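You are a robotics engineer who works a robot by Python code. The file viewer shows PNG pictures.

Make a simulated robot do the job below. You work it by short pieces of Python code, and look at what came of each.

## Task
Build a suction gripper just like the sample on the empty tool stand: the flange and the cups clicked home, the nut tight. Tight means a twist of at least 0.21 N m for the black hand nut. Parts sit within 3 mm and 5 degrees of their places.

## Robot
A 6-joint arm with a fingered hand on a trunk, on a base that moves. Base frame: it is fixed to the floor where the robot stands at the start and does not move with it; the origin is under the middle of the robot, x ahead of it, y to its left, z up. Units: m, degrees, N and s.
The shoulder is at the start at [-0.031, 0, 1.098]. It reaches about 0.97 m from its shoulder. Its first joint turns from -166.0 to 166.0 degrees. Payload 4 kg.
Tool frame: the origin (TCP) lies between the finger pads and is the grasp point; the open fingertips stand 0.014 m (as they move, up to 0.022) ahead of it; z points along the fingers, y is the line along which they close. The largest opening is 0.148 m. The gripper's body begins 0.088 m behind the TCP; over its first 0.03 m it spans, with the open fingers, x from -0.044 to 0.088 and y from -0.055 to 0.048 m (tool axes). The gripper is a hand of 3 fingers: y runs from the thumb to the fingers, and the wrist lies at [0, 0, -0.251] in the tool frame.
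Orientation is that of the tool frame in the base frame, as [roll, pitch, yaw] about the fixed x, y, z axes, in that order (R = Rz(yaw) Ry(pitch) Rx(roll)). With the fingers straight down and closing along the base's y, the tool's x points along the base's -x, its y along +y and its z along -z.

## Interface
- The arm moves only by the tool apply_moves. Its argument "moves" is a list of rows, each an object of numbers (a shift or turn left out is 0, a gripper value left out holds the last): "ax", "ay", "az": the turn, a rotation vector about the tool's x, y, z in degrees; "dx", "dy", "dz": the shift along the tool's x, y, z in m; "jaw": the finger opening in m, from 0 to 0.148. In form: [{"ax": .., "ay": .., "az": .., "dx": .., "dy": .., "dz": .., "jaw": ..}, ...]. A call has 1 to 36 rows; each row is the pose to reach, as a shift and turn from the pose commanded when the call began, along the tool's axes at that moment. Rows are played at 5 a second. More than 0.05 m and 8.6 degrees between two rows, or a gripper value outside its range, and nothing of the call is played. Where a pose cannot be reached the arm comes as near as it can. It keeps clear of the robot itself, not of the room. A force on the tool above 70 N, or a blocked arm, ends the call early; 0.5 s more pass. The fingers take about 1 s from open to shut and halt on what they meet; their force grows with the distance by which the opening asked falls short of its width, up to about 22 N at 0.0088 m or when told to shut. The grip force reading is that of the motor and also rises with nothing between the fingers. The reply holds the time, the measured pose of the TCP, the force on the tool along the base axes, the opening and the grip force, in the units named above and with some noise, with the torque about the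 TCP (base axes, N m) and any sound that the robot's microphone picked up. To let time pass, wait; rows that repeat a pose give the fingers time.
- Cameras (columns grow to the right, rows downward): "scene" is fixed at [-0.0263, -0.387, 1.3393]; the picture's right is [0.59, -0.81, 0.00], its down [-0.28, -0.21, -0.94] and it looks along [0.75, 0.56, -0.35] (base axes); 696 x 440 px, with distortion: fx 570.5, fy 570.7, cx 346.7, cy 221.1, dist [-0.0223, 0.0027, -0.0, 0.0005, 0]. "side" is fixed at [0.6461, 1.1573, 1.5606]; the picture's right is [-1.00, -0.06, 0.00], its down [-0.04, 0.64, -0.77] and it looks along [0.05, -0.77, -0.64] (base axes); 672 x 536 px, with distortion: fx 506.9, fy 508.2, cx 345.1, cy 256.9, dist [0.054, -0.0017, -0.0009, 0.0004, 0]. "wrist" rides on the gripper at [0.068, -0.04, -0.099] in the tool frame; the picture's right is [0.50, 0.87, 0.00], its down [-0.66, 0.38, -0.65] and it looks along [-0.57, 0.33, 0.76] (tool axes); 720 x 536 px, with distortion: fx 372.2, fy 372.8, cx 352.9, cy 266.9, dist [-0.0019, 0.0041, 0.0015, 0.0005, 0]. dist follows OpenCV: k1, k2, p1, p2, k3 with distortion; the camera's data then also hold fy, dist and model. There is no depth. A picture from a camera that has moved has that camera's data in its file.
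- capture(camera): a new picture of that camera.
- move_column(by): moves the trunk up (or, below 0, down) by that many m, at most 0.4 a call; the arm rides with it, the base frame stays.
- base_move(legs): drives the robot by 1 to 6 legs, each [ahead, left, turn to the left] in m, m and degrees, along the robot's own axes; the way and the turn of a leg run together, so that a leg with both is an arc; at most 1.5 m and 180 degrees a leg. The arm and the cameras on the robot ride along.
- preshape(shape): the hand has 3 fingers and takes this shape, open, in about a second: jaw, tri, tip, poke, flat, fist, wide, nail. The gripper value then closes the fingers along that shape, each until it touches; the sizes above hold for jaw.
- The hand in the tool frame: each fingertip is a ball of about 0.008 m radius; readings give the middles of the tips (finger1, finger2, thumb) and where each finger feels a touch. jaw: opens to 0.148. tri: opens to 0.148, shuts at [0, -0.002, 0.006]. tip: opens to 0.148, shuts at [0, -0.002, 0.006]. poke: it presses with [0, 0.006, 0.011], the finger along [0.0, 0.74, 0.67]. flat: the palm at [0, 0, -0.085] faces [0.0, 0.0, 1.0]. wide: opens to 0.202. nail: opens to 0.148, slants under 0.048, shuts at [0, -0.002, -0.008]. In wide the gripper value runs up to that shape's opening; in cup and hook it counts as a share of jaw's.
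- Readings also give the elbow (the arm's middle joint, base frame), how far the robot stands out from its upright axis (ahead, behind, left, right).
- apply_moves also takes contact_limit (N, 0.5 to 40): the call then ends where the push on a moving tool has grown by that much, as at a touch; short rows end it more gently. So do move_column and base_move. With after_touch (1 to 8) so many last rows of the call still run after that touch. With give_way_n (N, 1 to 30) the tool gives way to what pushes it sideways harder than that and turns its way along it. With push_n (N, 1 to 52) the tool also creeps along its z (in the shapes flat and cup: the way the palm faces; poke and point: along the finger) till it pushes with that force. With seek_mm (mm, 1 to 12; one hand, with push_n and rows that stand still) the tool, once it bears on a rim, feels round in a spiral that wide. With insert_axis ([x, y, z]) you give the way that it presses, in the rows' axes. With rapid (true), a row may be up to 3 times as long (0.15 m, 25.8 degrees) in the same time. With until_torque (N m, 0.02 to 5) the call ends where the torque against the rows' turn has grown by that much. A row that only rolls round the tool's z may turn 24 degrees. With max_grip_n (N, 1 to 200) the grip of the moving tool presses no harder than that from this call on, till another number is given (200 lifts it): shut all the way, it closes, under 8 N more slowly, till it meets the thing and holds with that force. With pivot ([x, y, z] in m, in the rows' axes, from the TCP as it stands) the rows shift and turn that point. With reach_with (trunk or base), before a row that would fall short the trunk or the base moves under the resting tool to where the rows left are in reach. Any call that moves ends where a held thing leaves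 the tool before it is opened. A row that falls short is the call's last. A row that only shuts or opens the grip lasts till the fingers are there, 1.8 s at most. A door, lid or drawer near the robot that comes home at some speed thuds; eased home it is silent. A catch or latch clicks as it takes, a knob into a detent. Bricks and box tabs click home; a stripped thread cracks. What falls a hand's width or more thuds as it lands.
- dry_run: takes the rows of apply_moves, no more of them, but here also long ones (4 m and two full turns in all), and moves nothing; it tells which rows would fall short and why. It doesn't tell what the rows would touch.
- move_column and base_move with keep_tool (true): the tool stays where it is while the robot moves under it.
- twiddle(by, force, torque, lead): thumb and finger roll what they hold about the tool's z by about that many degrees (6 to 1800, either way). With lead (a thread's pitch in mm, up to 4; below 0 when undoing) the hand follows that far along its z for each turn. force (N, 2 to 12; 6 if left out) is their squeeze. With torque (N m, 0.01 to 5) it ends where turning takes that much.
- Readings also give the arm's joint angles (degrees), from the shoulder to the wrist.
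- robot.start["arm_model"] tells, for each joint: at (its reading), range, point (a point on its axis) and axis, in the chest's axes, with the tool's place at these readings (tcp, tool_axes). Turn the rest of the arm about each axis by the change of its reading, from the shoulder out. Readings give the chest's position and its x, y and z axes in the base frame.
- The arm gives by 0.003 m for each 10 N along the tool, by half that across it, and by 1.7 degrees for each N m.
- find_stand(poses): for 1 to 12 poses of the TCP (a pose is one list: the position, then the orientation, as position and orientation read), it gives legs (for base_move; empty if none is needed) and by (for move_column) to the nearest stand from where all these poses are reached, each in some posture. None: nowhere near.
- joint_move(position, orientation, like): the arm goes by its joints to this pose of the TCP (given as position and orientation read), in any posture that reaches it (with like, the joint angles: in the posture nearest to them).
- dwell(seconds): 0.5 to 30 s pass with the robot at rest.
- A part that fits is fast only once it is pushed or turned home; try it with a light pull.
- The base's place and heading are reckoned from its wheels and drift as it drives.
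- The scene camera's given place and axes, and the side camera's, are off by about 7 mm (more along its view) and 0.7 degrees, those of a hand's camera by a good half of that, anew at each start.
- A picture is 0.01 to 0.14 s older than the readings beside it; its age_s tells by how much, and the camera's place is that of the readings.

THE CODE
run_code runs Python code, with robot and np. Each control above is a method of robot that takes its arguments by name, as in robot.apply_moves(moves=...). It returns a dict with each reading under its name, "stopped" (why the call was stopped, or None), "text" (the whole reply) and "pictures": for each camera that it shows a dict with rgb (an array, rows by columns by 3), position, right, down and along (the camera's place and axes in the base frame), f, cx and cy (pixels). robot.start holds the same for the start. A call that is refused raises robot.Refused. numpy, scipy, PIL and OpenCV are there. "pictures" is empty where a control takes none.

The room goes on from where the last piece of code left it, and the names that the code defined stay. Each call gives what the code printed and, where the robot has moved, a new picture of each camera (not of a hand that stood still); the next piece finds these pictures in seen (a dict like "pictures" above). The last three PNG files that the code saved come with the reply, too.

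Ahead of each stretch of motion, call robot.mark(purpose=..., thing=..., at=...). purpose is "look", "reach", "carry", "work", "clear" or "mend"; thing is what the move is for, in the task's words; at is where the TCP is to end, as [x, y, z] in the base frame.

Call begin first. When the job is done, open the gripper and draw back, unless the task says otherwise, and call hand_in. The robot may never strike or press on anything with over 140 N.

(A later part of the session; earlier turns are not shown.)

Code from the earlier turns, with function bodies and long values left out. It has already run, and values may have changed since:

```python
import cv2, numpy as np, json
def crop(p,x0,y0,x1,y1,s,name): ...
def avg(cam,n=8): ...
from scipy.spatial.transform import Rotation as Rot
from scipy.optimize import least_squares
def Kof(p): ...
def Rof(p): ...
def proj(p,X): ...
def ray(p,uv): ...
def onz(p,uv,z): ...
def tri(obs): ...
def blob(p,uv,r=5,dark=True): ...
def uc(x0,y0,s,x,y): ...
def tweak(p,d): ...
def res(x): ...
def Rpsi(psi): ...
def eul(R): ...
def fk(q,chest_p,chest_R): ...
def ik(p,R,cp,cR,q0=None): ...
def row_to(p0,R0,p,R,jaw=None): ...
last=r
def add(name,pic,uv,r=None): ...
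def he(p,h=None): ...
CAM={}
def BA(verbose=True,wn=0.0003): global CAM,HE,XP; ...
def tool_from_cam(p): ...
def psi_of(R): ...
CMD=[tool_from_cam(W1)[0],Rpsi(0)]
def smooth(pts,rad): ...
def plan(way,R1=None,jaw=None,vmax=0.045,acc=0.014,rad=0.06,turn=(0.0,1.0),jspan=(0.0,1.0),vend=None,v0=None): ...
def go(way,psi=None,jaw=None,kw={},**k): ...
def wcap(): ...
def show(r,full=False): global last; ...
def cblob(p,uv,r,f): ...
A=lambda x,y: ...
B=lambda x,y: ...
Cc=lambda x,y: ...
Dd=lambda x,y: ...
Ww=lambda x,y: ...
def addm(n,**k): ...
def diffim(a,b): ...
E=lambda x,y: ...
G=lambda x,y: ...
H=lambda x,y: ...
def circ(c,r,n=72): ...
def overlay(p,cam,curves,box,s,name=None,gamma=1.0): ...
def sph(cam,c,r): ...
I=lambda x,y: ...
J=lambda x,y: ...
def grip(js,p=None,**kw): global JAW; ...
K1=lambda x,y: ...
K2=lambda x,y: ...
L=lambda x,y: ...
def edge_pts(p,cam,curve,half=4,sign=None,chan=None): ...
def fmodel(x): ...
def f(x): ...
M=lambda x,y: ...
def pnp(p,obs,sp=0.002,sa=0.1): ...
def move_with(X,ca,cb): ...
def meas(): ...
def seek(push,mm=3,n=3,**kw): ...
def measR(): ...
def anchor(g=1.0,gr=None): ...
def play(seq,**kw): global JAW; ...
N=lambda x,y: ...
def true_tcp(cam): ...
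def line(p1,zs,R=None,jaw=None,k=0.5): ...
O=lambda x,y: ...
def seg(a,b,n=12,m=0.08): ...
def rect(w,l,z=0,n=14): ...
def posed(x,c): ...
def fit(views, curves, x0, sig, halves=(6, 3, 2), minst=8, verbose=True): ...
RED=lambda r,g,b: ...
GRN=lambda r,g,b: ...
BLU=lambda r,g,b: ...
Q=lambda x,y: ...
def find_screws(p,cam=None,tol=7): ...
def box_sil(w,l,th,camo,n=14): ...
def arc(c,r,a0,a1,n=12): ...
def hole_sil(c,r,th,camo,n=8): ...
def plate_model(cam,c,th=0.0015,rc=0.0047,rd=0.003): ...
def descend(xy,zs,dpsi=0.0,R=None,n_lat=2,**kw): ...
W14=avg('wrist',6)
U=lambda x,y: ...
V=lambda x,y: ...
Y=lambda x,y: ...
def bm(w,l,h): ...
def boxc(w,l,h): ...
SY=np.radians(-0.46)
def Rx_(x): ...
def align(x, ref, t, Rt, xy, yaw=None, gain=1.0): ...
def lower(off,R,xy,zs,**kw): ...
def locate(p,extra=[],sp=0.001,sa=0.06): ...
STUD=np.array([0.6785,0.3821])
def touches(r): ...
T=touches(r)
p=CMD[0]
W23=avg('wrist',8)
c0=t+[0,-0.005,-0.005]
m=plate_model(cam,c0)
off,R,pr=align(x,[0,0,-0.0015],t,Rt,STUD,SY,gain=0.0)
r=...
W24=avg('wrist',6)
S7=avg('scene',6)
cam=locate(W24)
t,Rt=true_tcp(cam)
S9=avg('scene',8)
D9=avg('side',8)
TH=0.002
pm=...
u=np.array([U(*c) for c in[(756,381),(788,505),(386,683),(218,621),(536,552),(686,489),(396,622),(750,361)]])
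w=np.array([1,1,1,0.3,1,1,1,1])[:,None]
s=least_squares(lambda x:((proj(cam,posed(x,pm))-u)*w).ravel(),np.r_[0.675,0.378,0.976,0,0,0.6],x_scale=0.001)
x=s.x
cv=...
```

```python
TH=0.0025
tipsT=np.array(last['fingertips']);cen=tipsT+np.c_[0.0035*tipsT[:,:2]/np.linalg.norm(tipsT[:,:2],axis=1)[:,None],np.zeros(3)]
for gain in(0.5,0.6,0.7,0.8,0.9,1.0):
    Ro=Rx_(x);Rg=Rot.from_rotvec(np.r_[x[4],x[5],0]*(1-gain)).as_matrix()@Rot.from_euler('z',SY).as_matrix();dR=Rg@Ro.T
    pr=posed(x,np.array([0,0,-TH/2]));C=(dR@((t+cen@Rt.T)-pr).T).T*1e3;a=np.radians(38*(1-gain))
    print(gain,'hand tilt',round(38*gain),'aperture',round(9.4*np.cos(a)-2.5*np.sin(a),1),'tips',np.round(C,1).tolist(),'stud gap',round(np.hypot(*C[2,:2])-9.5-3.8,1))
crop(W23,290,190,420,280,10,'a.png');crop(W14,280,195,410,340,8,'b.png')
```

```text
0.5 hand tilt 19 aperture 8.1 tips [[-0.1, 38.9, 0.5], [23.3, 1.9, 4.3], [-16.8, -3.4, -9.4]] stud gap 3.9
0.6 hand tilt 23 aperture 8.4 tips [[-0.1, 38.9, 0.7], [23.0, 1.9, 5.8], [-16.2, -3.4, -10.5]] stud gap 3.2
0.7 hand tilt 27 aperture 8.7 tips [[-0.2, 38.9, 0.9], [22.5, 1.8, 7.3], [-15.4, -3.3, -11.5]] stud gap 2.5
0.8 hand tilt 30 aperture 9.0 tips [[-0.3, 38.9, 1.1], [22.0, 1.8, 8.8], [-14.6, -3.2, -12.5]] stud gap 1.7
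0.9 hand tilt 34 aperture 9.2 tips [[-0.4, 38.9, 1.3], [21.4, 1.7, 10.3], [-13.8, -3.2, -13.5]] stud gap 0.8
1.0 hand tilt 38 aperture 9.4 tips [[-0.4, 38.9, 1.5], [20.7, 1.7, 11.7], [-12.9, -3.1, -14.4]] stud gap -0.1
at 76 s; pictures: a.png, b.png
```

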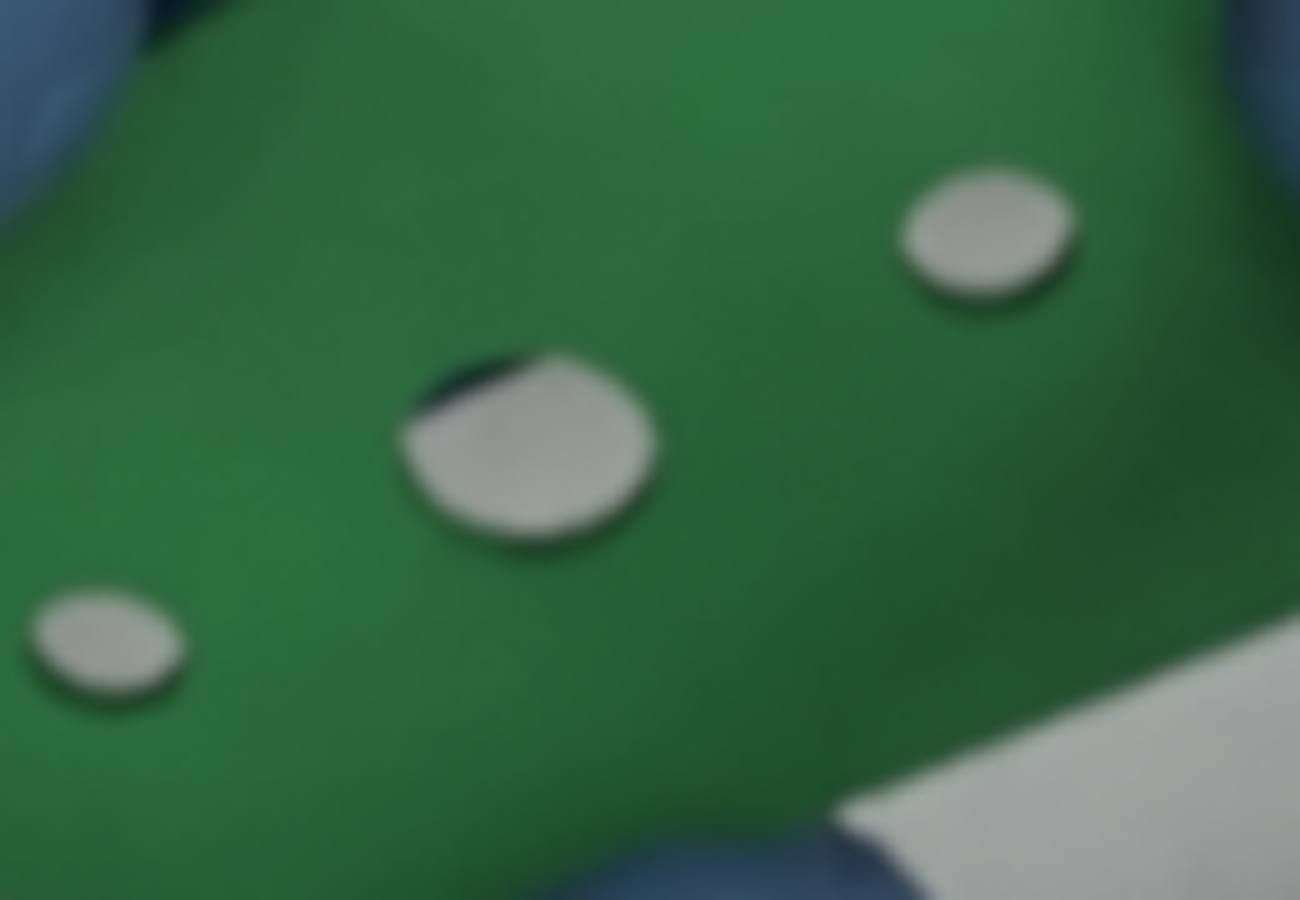

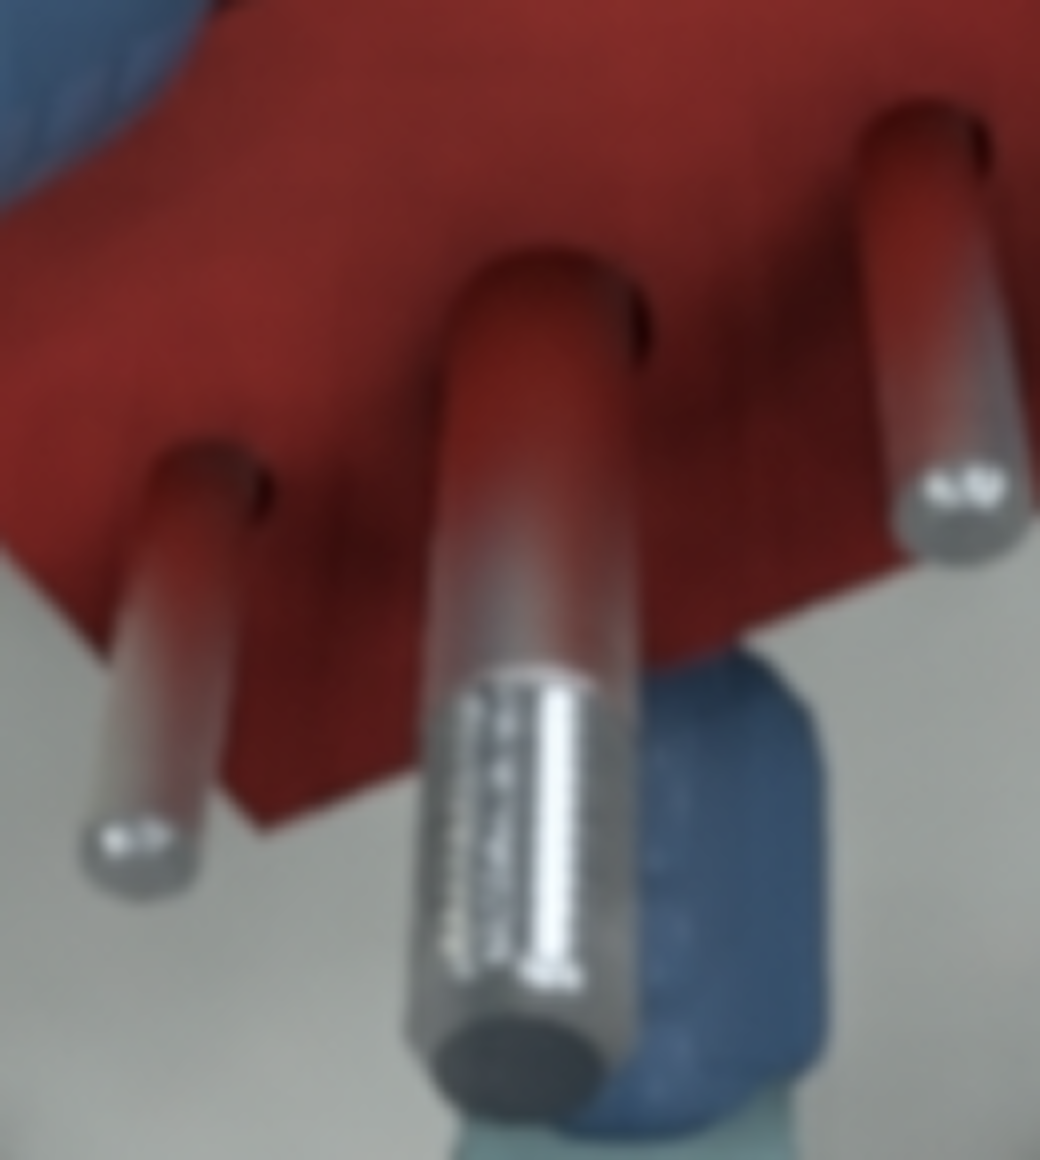

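```python
robot.mark(purpose='mend',thing='green plate',at=[0.681,0.394,0.966])
CMD[0]=t.copy();CMD[1]=Rt.copy()
gain=0.66
Ro=Rx_(x);Rg=Rot.from_rotvec(np.r_[x[4],x[5],0]*(1-gain)).as_matrix()@Rot.from_euler('z',SY).as_matrix();rv=Rot.from_matrix(Rg@Ro.T).as_rotvec()
pr=posed(x,np.array([0,0,-TH/2]));goal=np.r_[STUD,0.9765];seq=[(t+[0,0,0.0015],Rt,None)]
for u in(0.05,0.17,0.33,0.5,0.67,0.83,0.95,1.0):
    dR=Rot.from_rotvec(rv*u).as_matrix();c=pr+(goal-pr)*u;c[2]=max(c[2],pr[2]+0.003*(1-u)+u*(goal[2]-pr[2]))
    seq.append((c+dR@(t-pr),dR@Rt,None))
print(robot.dry_run(moves=[row_to(t,Rt,p,R) for p,R,_ in seq])['text'])
x_prev=x.copy();cam_prev=cam
r=play(seq)
W25=avg('wrist',8);S10=avg('scene',10);D10=avg('side',10)
crop(W25,210,130,440,310,6,'a.png');crop(S10,215,180,280,245,14,'b.png');crop(D10,335,200,385,260,16,'c.png')
```

```text
every row is in reach
fingertips at the last pose, as now bent (base frame): [[0.678, 0.416, 0.977], [0.698, 0.385, 0.982], [0.666, 0.38, 0.967]]
clock=77.5 position=[0.6808, 0.3907, 0.9765] orientation=[175.6, 1.1, 121.4] force=[0.2, 0.4, 0.2] moment=[0.0, 0.03, -0.04] gripper_width=0.0172 finger_force=0.0 fingertips=[[0.0134, 0.0094, 0.0055], [-0.0141, 0.0077, 0.0058], [0.0008, -0.0162, 0.0063]] 
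   > stopped in row 5: the held thing left the tool; the commanded pose is now the measured one
   STOPPED stopped in row 5: the held thing left the tool; the commanded pose is now the measured one
   cam-tcp [0.6795 0.391  0.9774] psi -58.46 zaxis [ 0.0763  0.0232 -0.9968] cmd [0.6803 0.3909 0.9769] -58.49
at 79 s; pictures: scene, wrist, side, a.png, b.png, c.png
```

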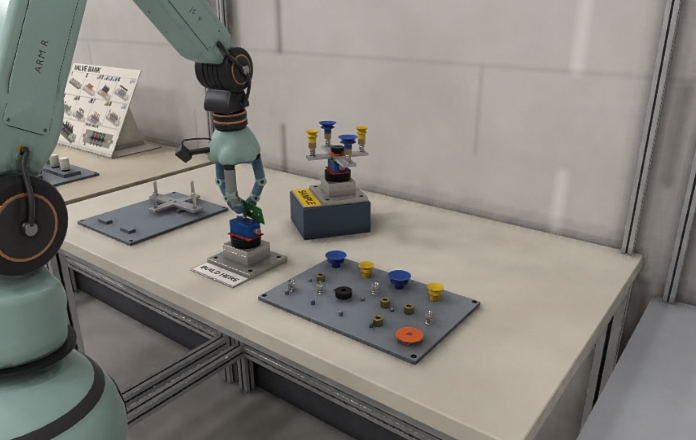

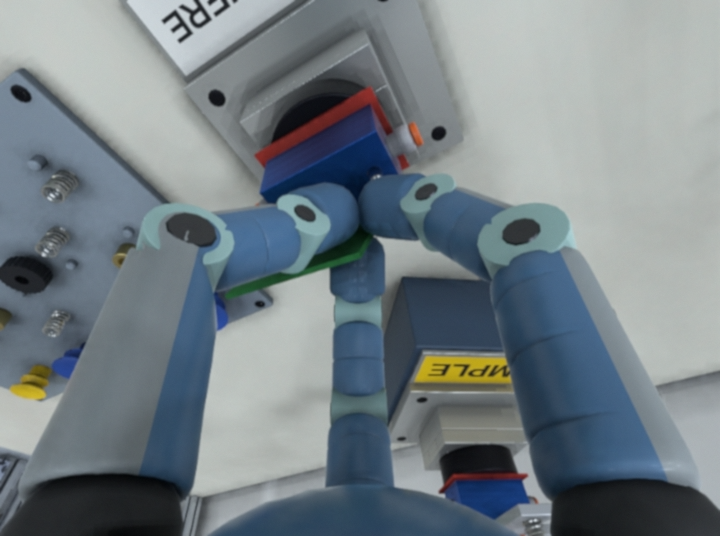

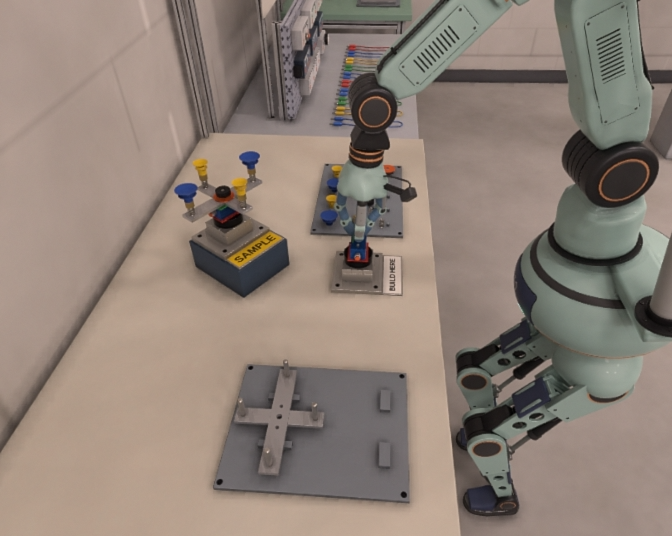

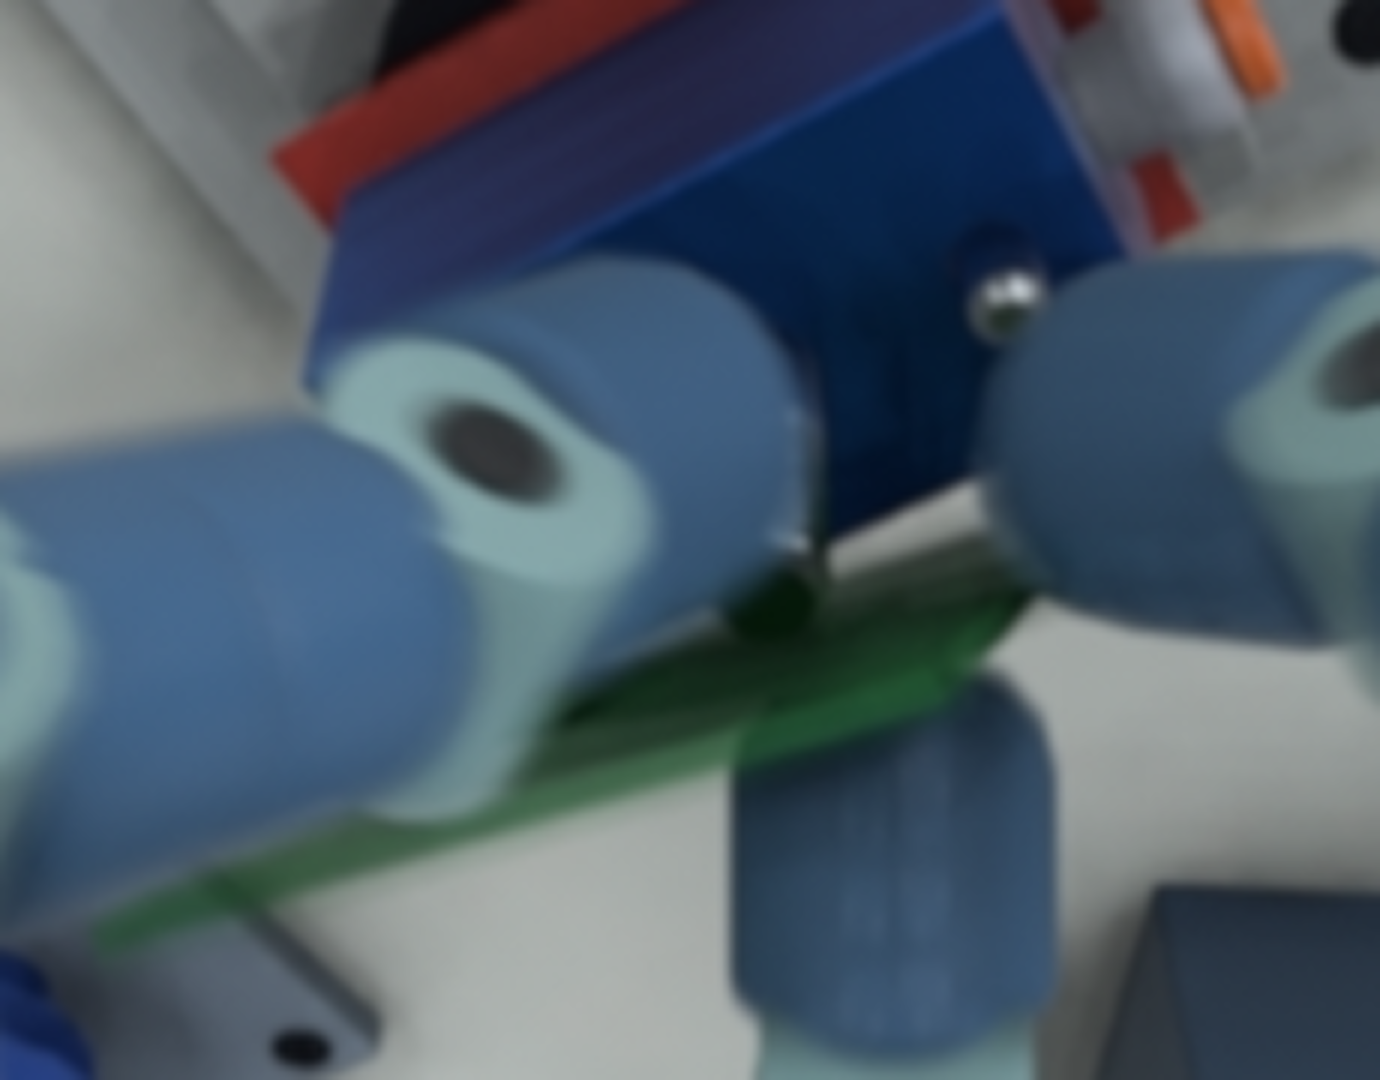

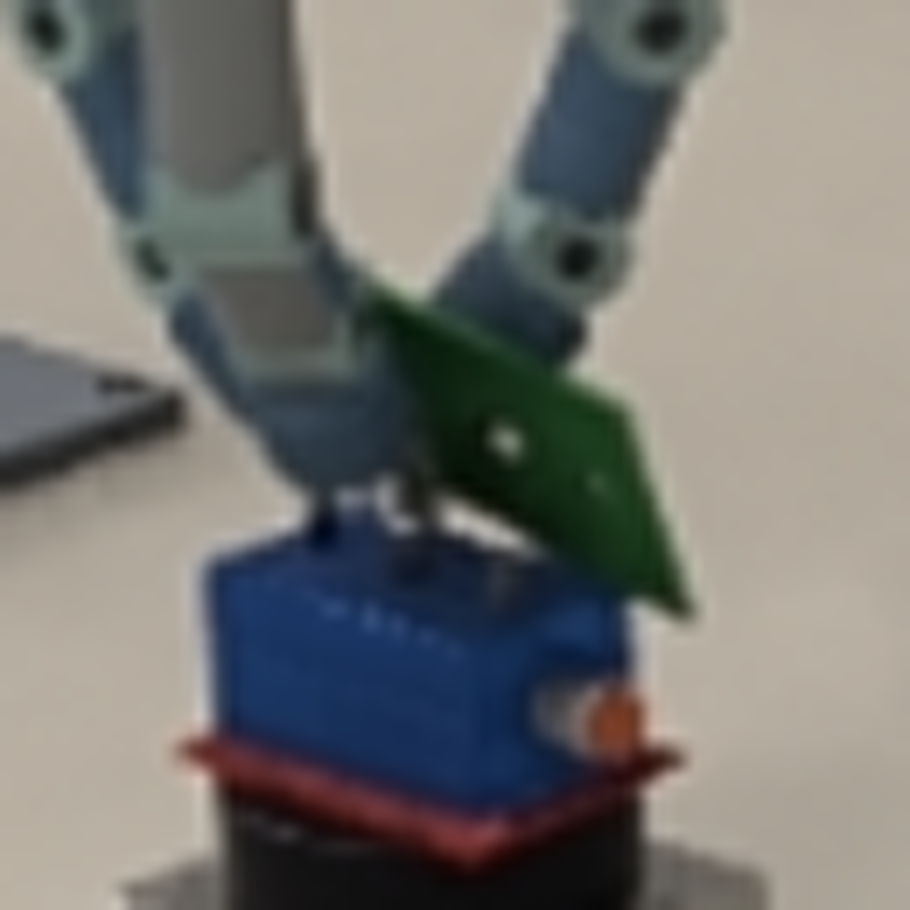

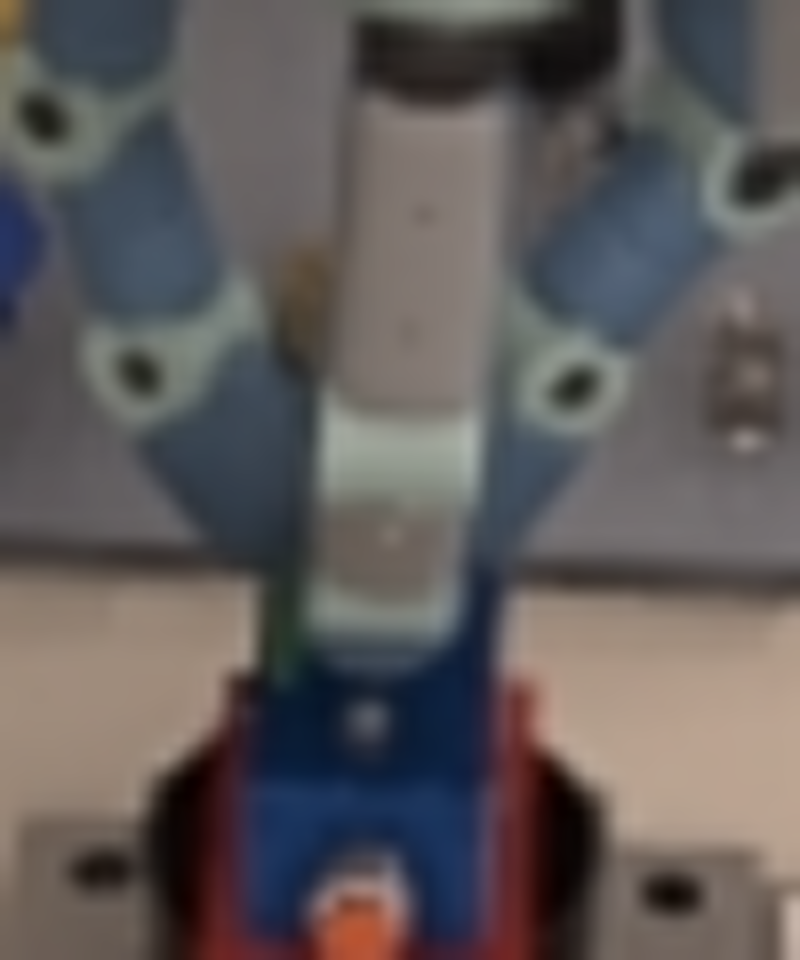

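```python
import time
r=robot.dwell(seconds=0.5);show(r)
W25=avg('wrist',8);S10=avg('scene',10);D10=avg('side',10)
crop(W25,200,130,440,330,6,'a.png');crop(S10,215,180,280,245,14,'b.png');crop(D10,335,200,385,260,16,'c.png')
```

```text
clock=81.3 position=[0.6794, 0.3911, 0.9791] orientation=[175.5, 1.2, 121.6] force=[0.6, 1.0, 1.4] moment=[-0.05, -0.01, 0.03] gripper_width=0.0096 finger_force=6.0 fingertips=[[0.0094, 0.0024, 0.0054], [-0.0096, 0.0051, 0.0051], [-0.0005, -0.0086, 0.0045]] 
   > mean force: [0.24, 0.72, 1.95]
   > touch: [[0.0028, 0.0026, 0.0043], [-0.0095, -0.0002, 0.0096], [-0.0036, -0.0075, 0.0077]]
   cam-tcp [0.6793 0.3901 0.9775] psi -58.45 zaxis [ 0.077   0.0234 -0.9968] cmd [0.6803 0.3909 0.9769] -58.49
at 82 s; pictures: scene, wrist, side, a.png, b.png, c.png
```

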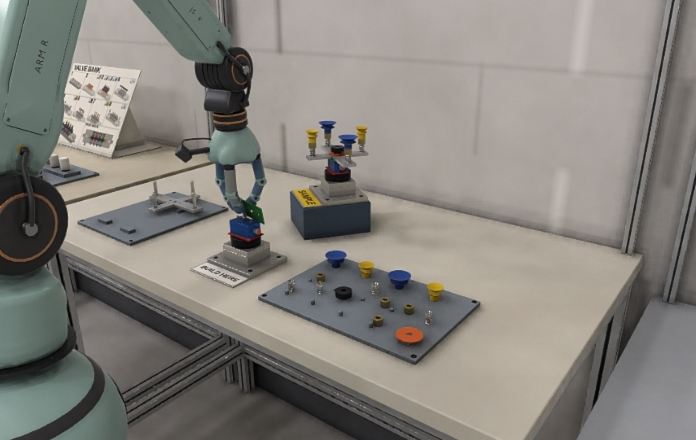

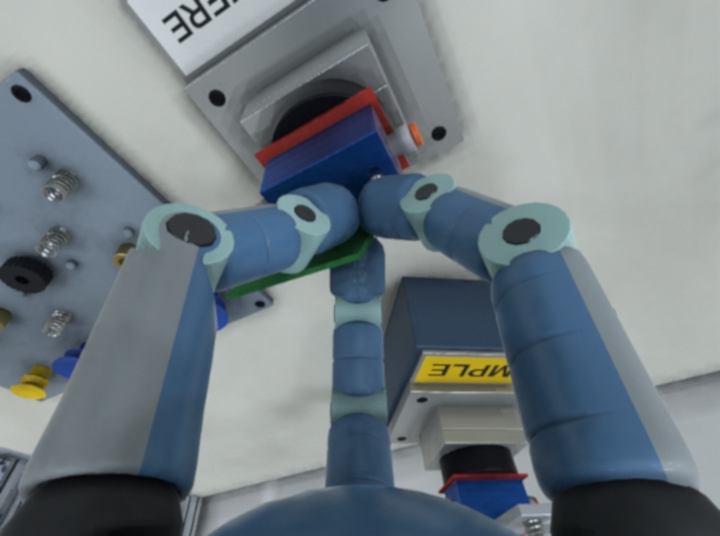

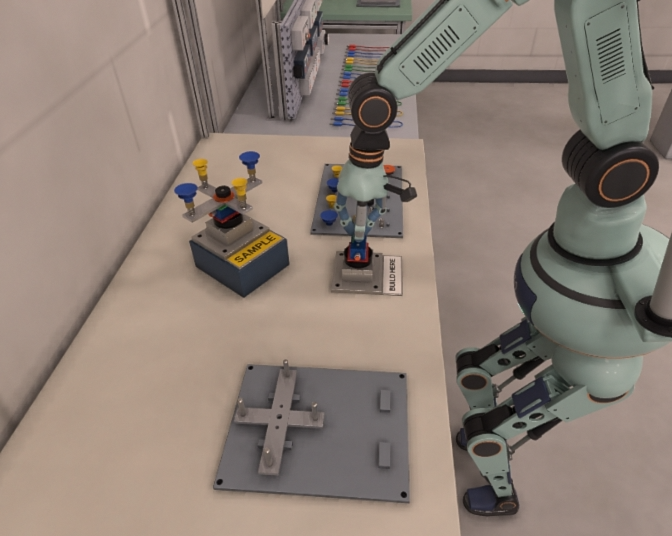

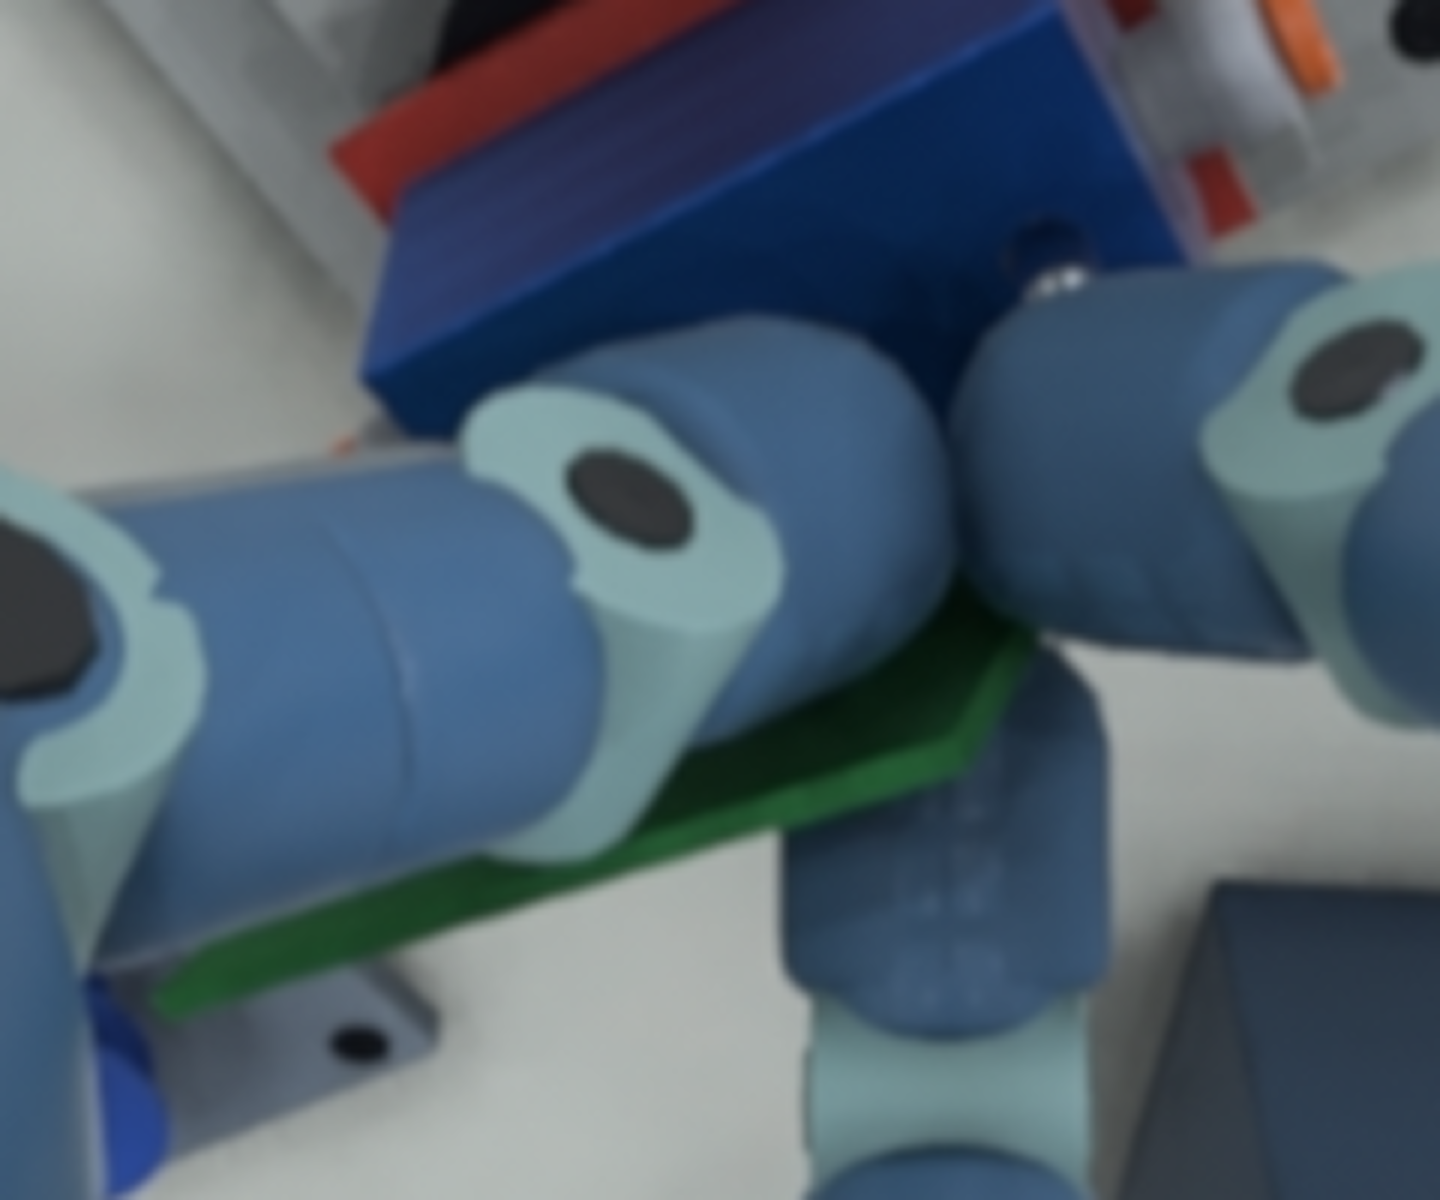

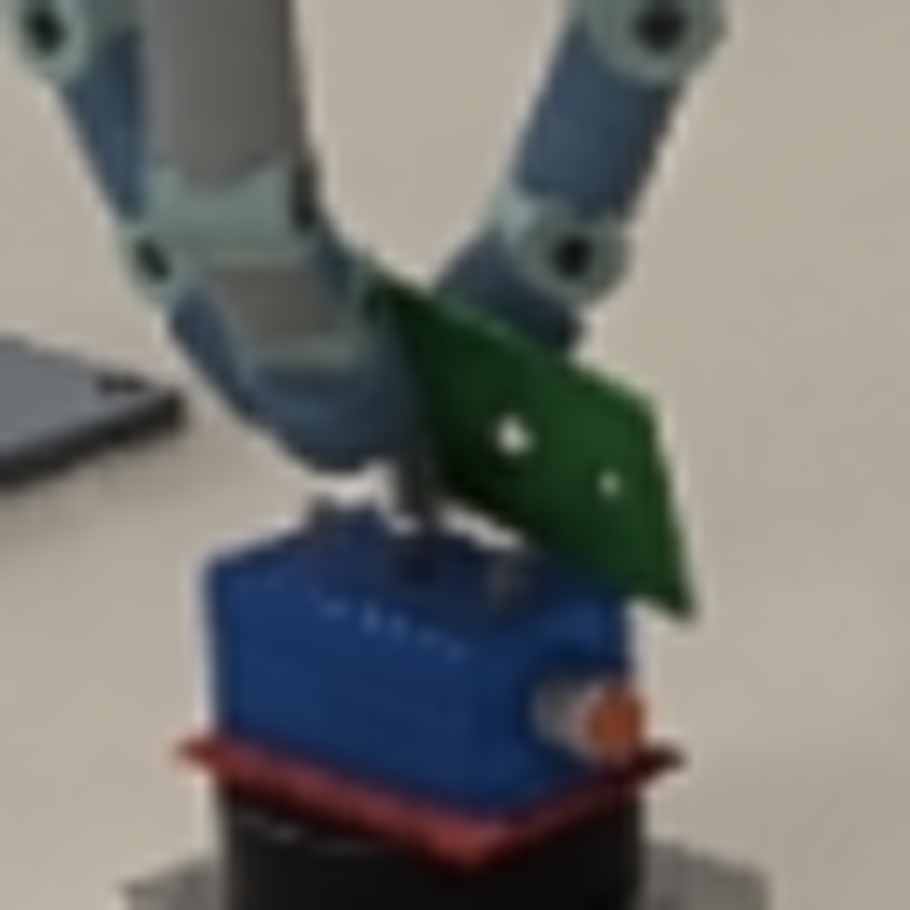

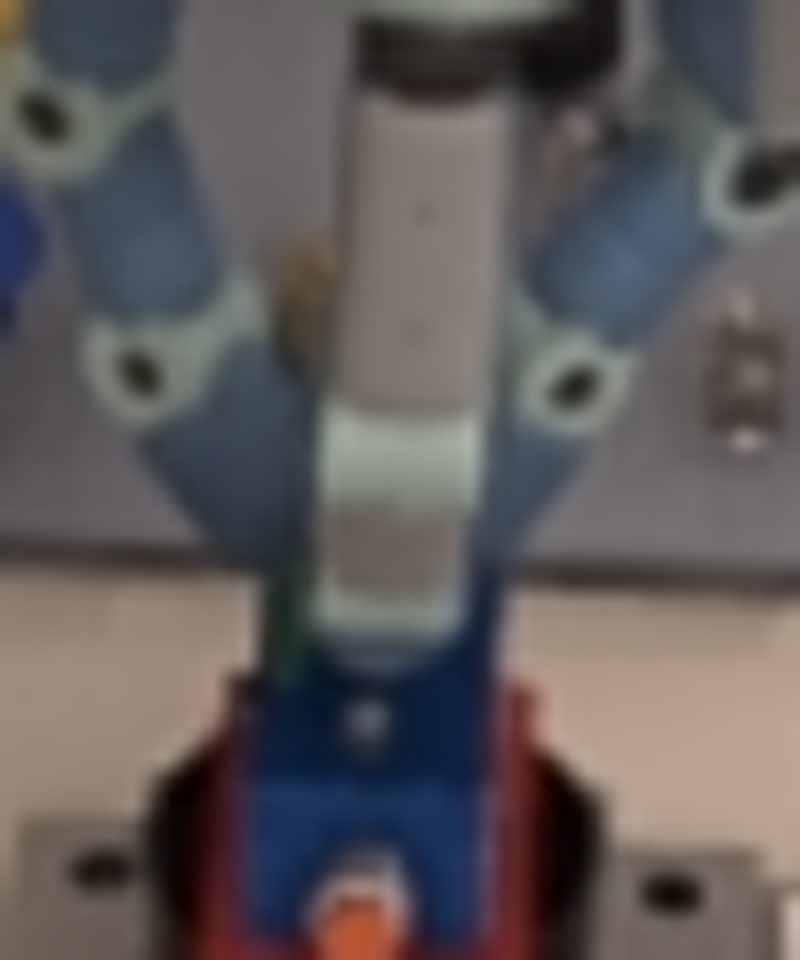

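```python
cam=locate(W25);t,Rt=true_tcp(cam);print(t)
a6=lambda x,y:uc(200,130,6,x,y);b14=lambda x,y:uc(215,180,14,x,y)
ow=[([-0.02,0.029,0],a6(968,768)),([-0.02,0.029,-TH],a6(937,738)),([-0.02,-0.029,0],a6(175,1020)),([-0.02,-0.029,-TH],a6(152,993))]
os_=[([-0.02,0.029,-TH/2],b14(360,277)),([-0.02,-0.029,-TH/2],b14(650,400)),([0.02,-0.029,-TH/2],b14(692,622)),([0,0,-TH/2],b14(513,436)),([0,-0.018,-TH/2],b14(609,483))]
def f(x): return np.r_[(proj(cam,posed(x,np.array([a for a,_ in ow])))-[b for _,b in ow]).ravel()*0.5,(proj(CAM['scene'],posed(x,np.array([a for a,_ in os_])))-[b for _,b in os_]).ravel()]
s=least_squares(f,np.r_[0.687,0.368,0.968,0,0,1.1],x_scale=0.001,loss='soft_l1');x=s.x;print(x[:3],np.degrees(x[3:]),np.round(s.fun,1))
Ro=Rx_(x);print(Ro)
loc=lambda P:np.round((np.atleast_2d(P)-x[:3])@Ro*1e3,1)
print('touch in plate frame',loc([t+Rt@a for a in touches(last)]));print('tips',loc([t+Rt@np.array(a) for a in last['fingertips']]))
sr=circ([*STUD,0.968],0.0036,24);print('stud rim',loc(sr)[np.argmax(loc(sr)[:,2])]);print('touch world',[t+Rt@a for a in touches(last)])
print(posed(x,boxc(0.04,0.058,TH)[0]))
cv=[posed(x,c) for c in boxc(0.04,0.058,TH)]+[posed(x,circ([0,0,0],0.0047))]+[circ([*STUD,z],0.004) for z in(0.945,0.9686)]
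overlay(S10,CAM['scene'],cv,(220,185,275,240),16,'b.png',0.7);overlay(W25,cam,cv,(200,130,440,330),5,'a.png',0.7)
```

```text
['st_nr', 'st_fl', 'tR_nl', 'tR_fl', 'sa_nr']
pnp mm [0.3418 0.8511 0.512 ] deg [-0.0108 -0.0006  0.0511] res [ 0.1 -0.  -0.  -0.2 -0.1  0.1  0.2  0.1  0.  -0. ]
[0.6796 0.391  0.978 ]
[0.6848 0.3665 0.967 ] [10.6172  1.5322 70.4706] [-0.2  0.4  0.5 -0.5 -0.1  0.3 -0.1 -0.  -2.2 -2.1  0.2  0.6  0.4  0.4  0.   0.2  0.3  0.4]
[[ 0.3313 -0.0474  0.9423]
 [ 0.1984  0.9799 -0.0205]
 [-0.9224  0.1938  0.334 ]]
touch in plate frame [[-2.  29.4 -2.1]
 [ 1.9 16.6  0.6]
 [-2.1 18.4 -8. ]]
tips [[-1.  34.7 -6. ]
 [-0.7 19.8  6.1]
 [-5.4 21.1 -9.6]]
stud rim [ 1.3 15.7 -2.5]
touch world [array([0.6807, 0.3949, 0.9739]), array([0.6852, 0.3831, 0.9686]), array([0.6757, 0.3842, 0.9698])]
[[0.6928 0.342  0.9429]
 [0.69   0.3988 0.9542]
 [0.6768 0.3909 0.9911]
 [0.6795 0.3341 0.9798]
 [0.6928 0.342  0.9429]]
at 82 s; pictures: b.png, a.png
```

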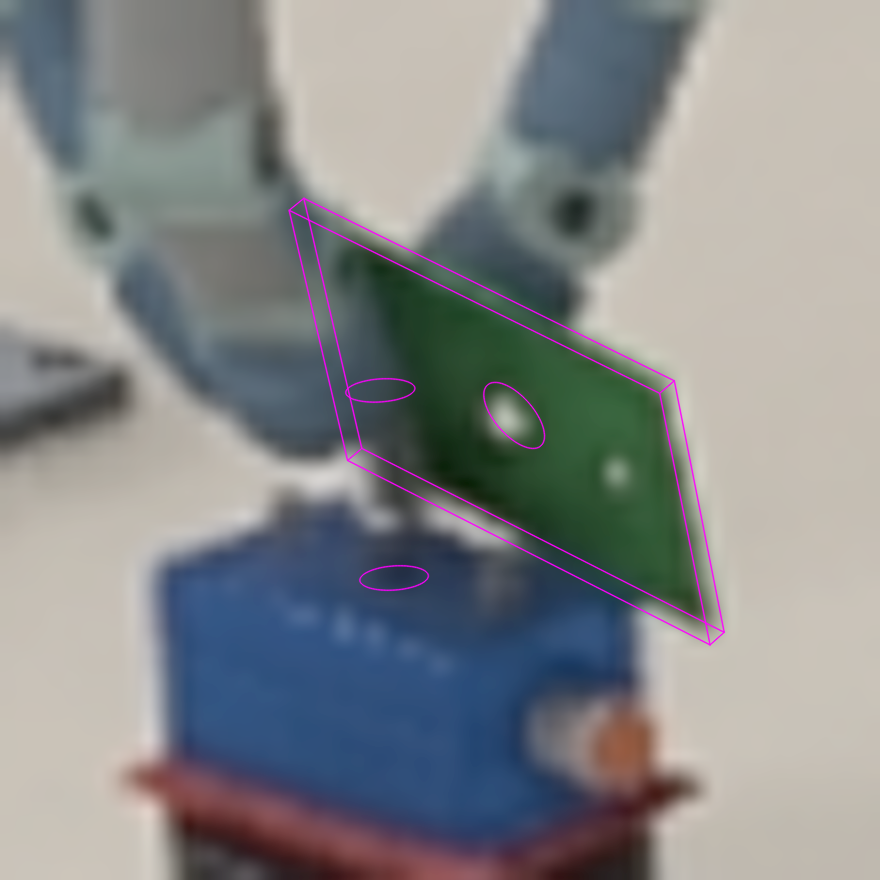

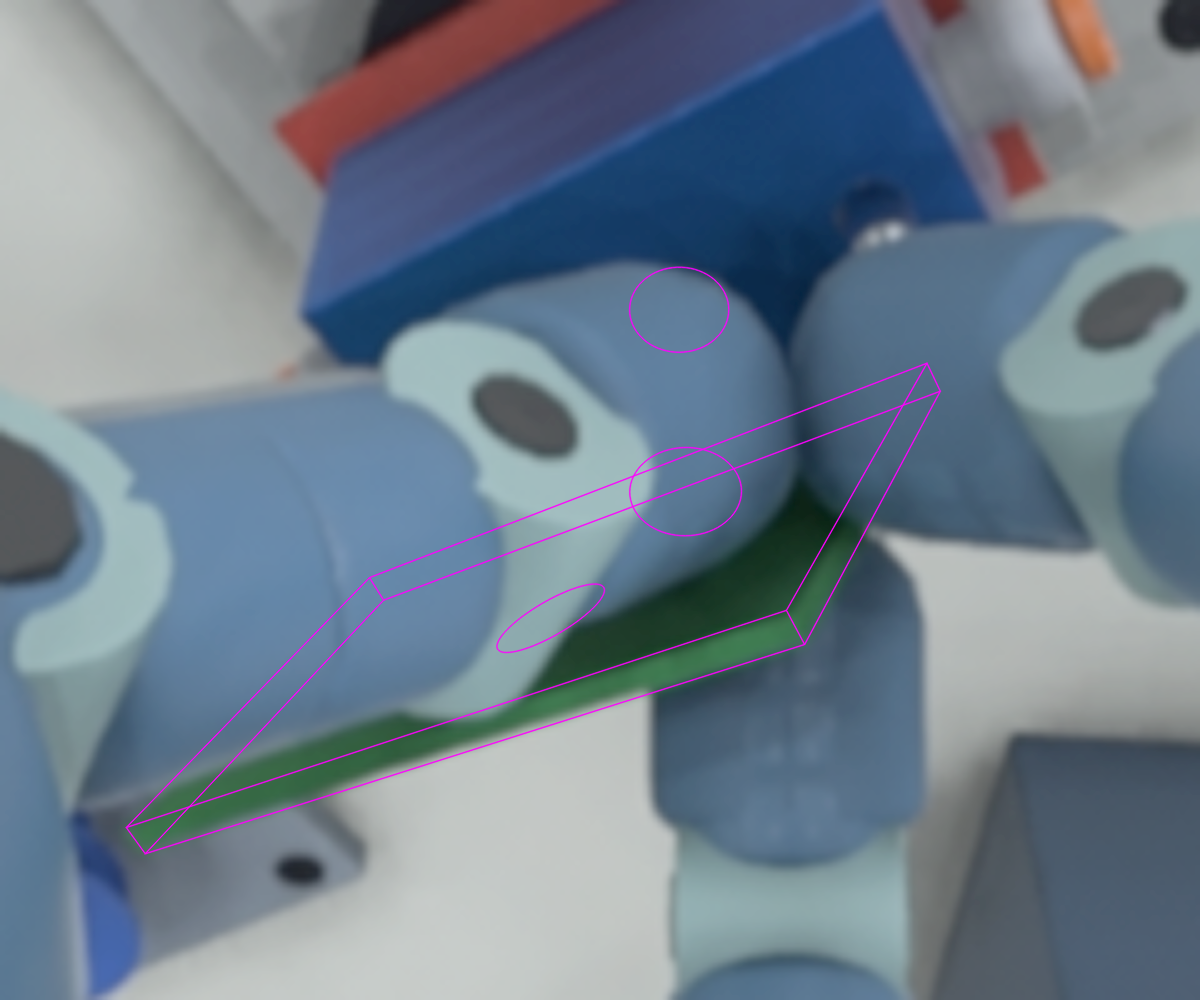

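```python
CMD[0]=t.copy();CMD[1]=Rt.copy()
robot.mark(purpose='mend',thing='green plate',at=[0.68,0.391,0.99])
p=CMD[0].copy()
r=play([(p+[0,0,z*1e-3],Rt,None) for z in(0.7,1.4,2.1,2.8,3.5,4.2,5,6,7.5,9.5,12)])
W26=avg('wrist',6);S11=avg('scene',8);D11=avg('side',8)
crop(W26,200,130,440,330,5,'a.png');crop(S11,215,175,280,240,14,'b.png')
```

```text
clock=85.0 position=[0.6797, 0.3888, 0.9899] orientation=[175.5, 1.1, 121.5] force=[0.2, 1.2, 0.3] moment=[-0.02, 0.03, 0.01] gripper_width=0.0093 finger_force=5.9 fingertips=[[0.008, 0.0036, 0.0035], [-0.0089, 0.0039, 0.0049], [-0.0005, -0.0086, 0.0045]] 
   > touch: [[0.001, 0.0027, 0.0043], [-0.0049, 0.0, 0.005], [-0.0014, -0.0037, 0.0028]]
   cam-tcp [0.6793 0.3909 0.9895] psi -58.41 zaxis [ 0.0759  0.0244 -0.9968] cmd [0.6796 0.391  0.99  ] -58.39
at 85 s; pictures: scene, wrist, side, a.png, b.png
```

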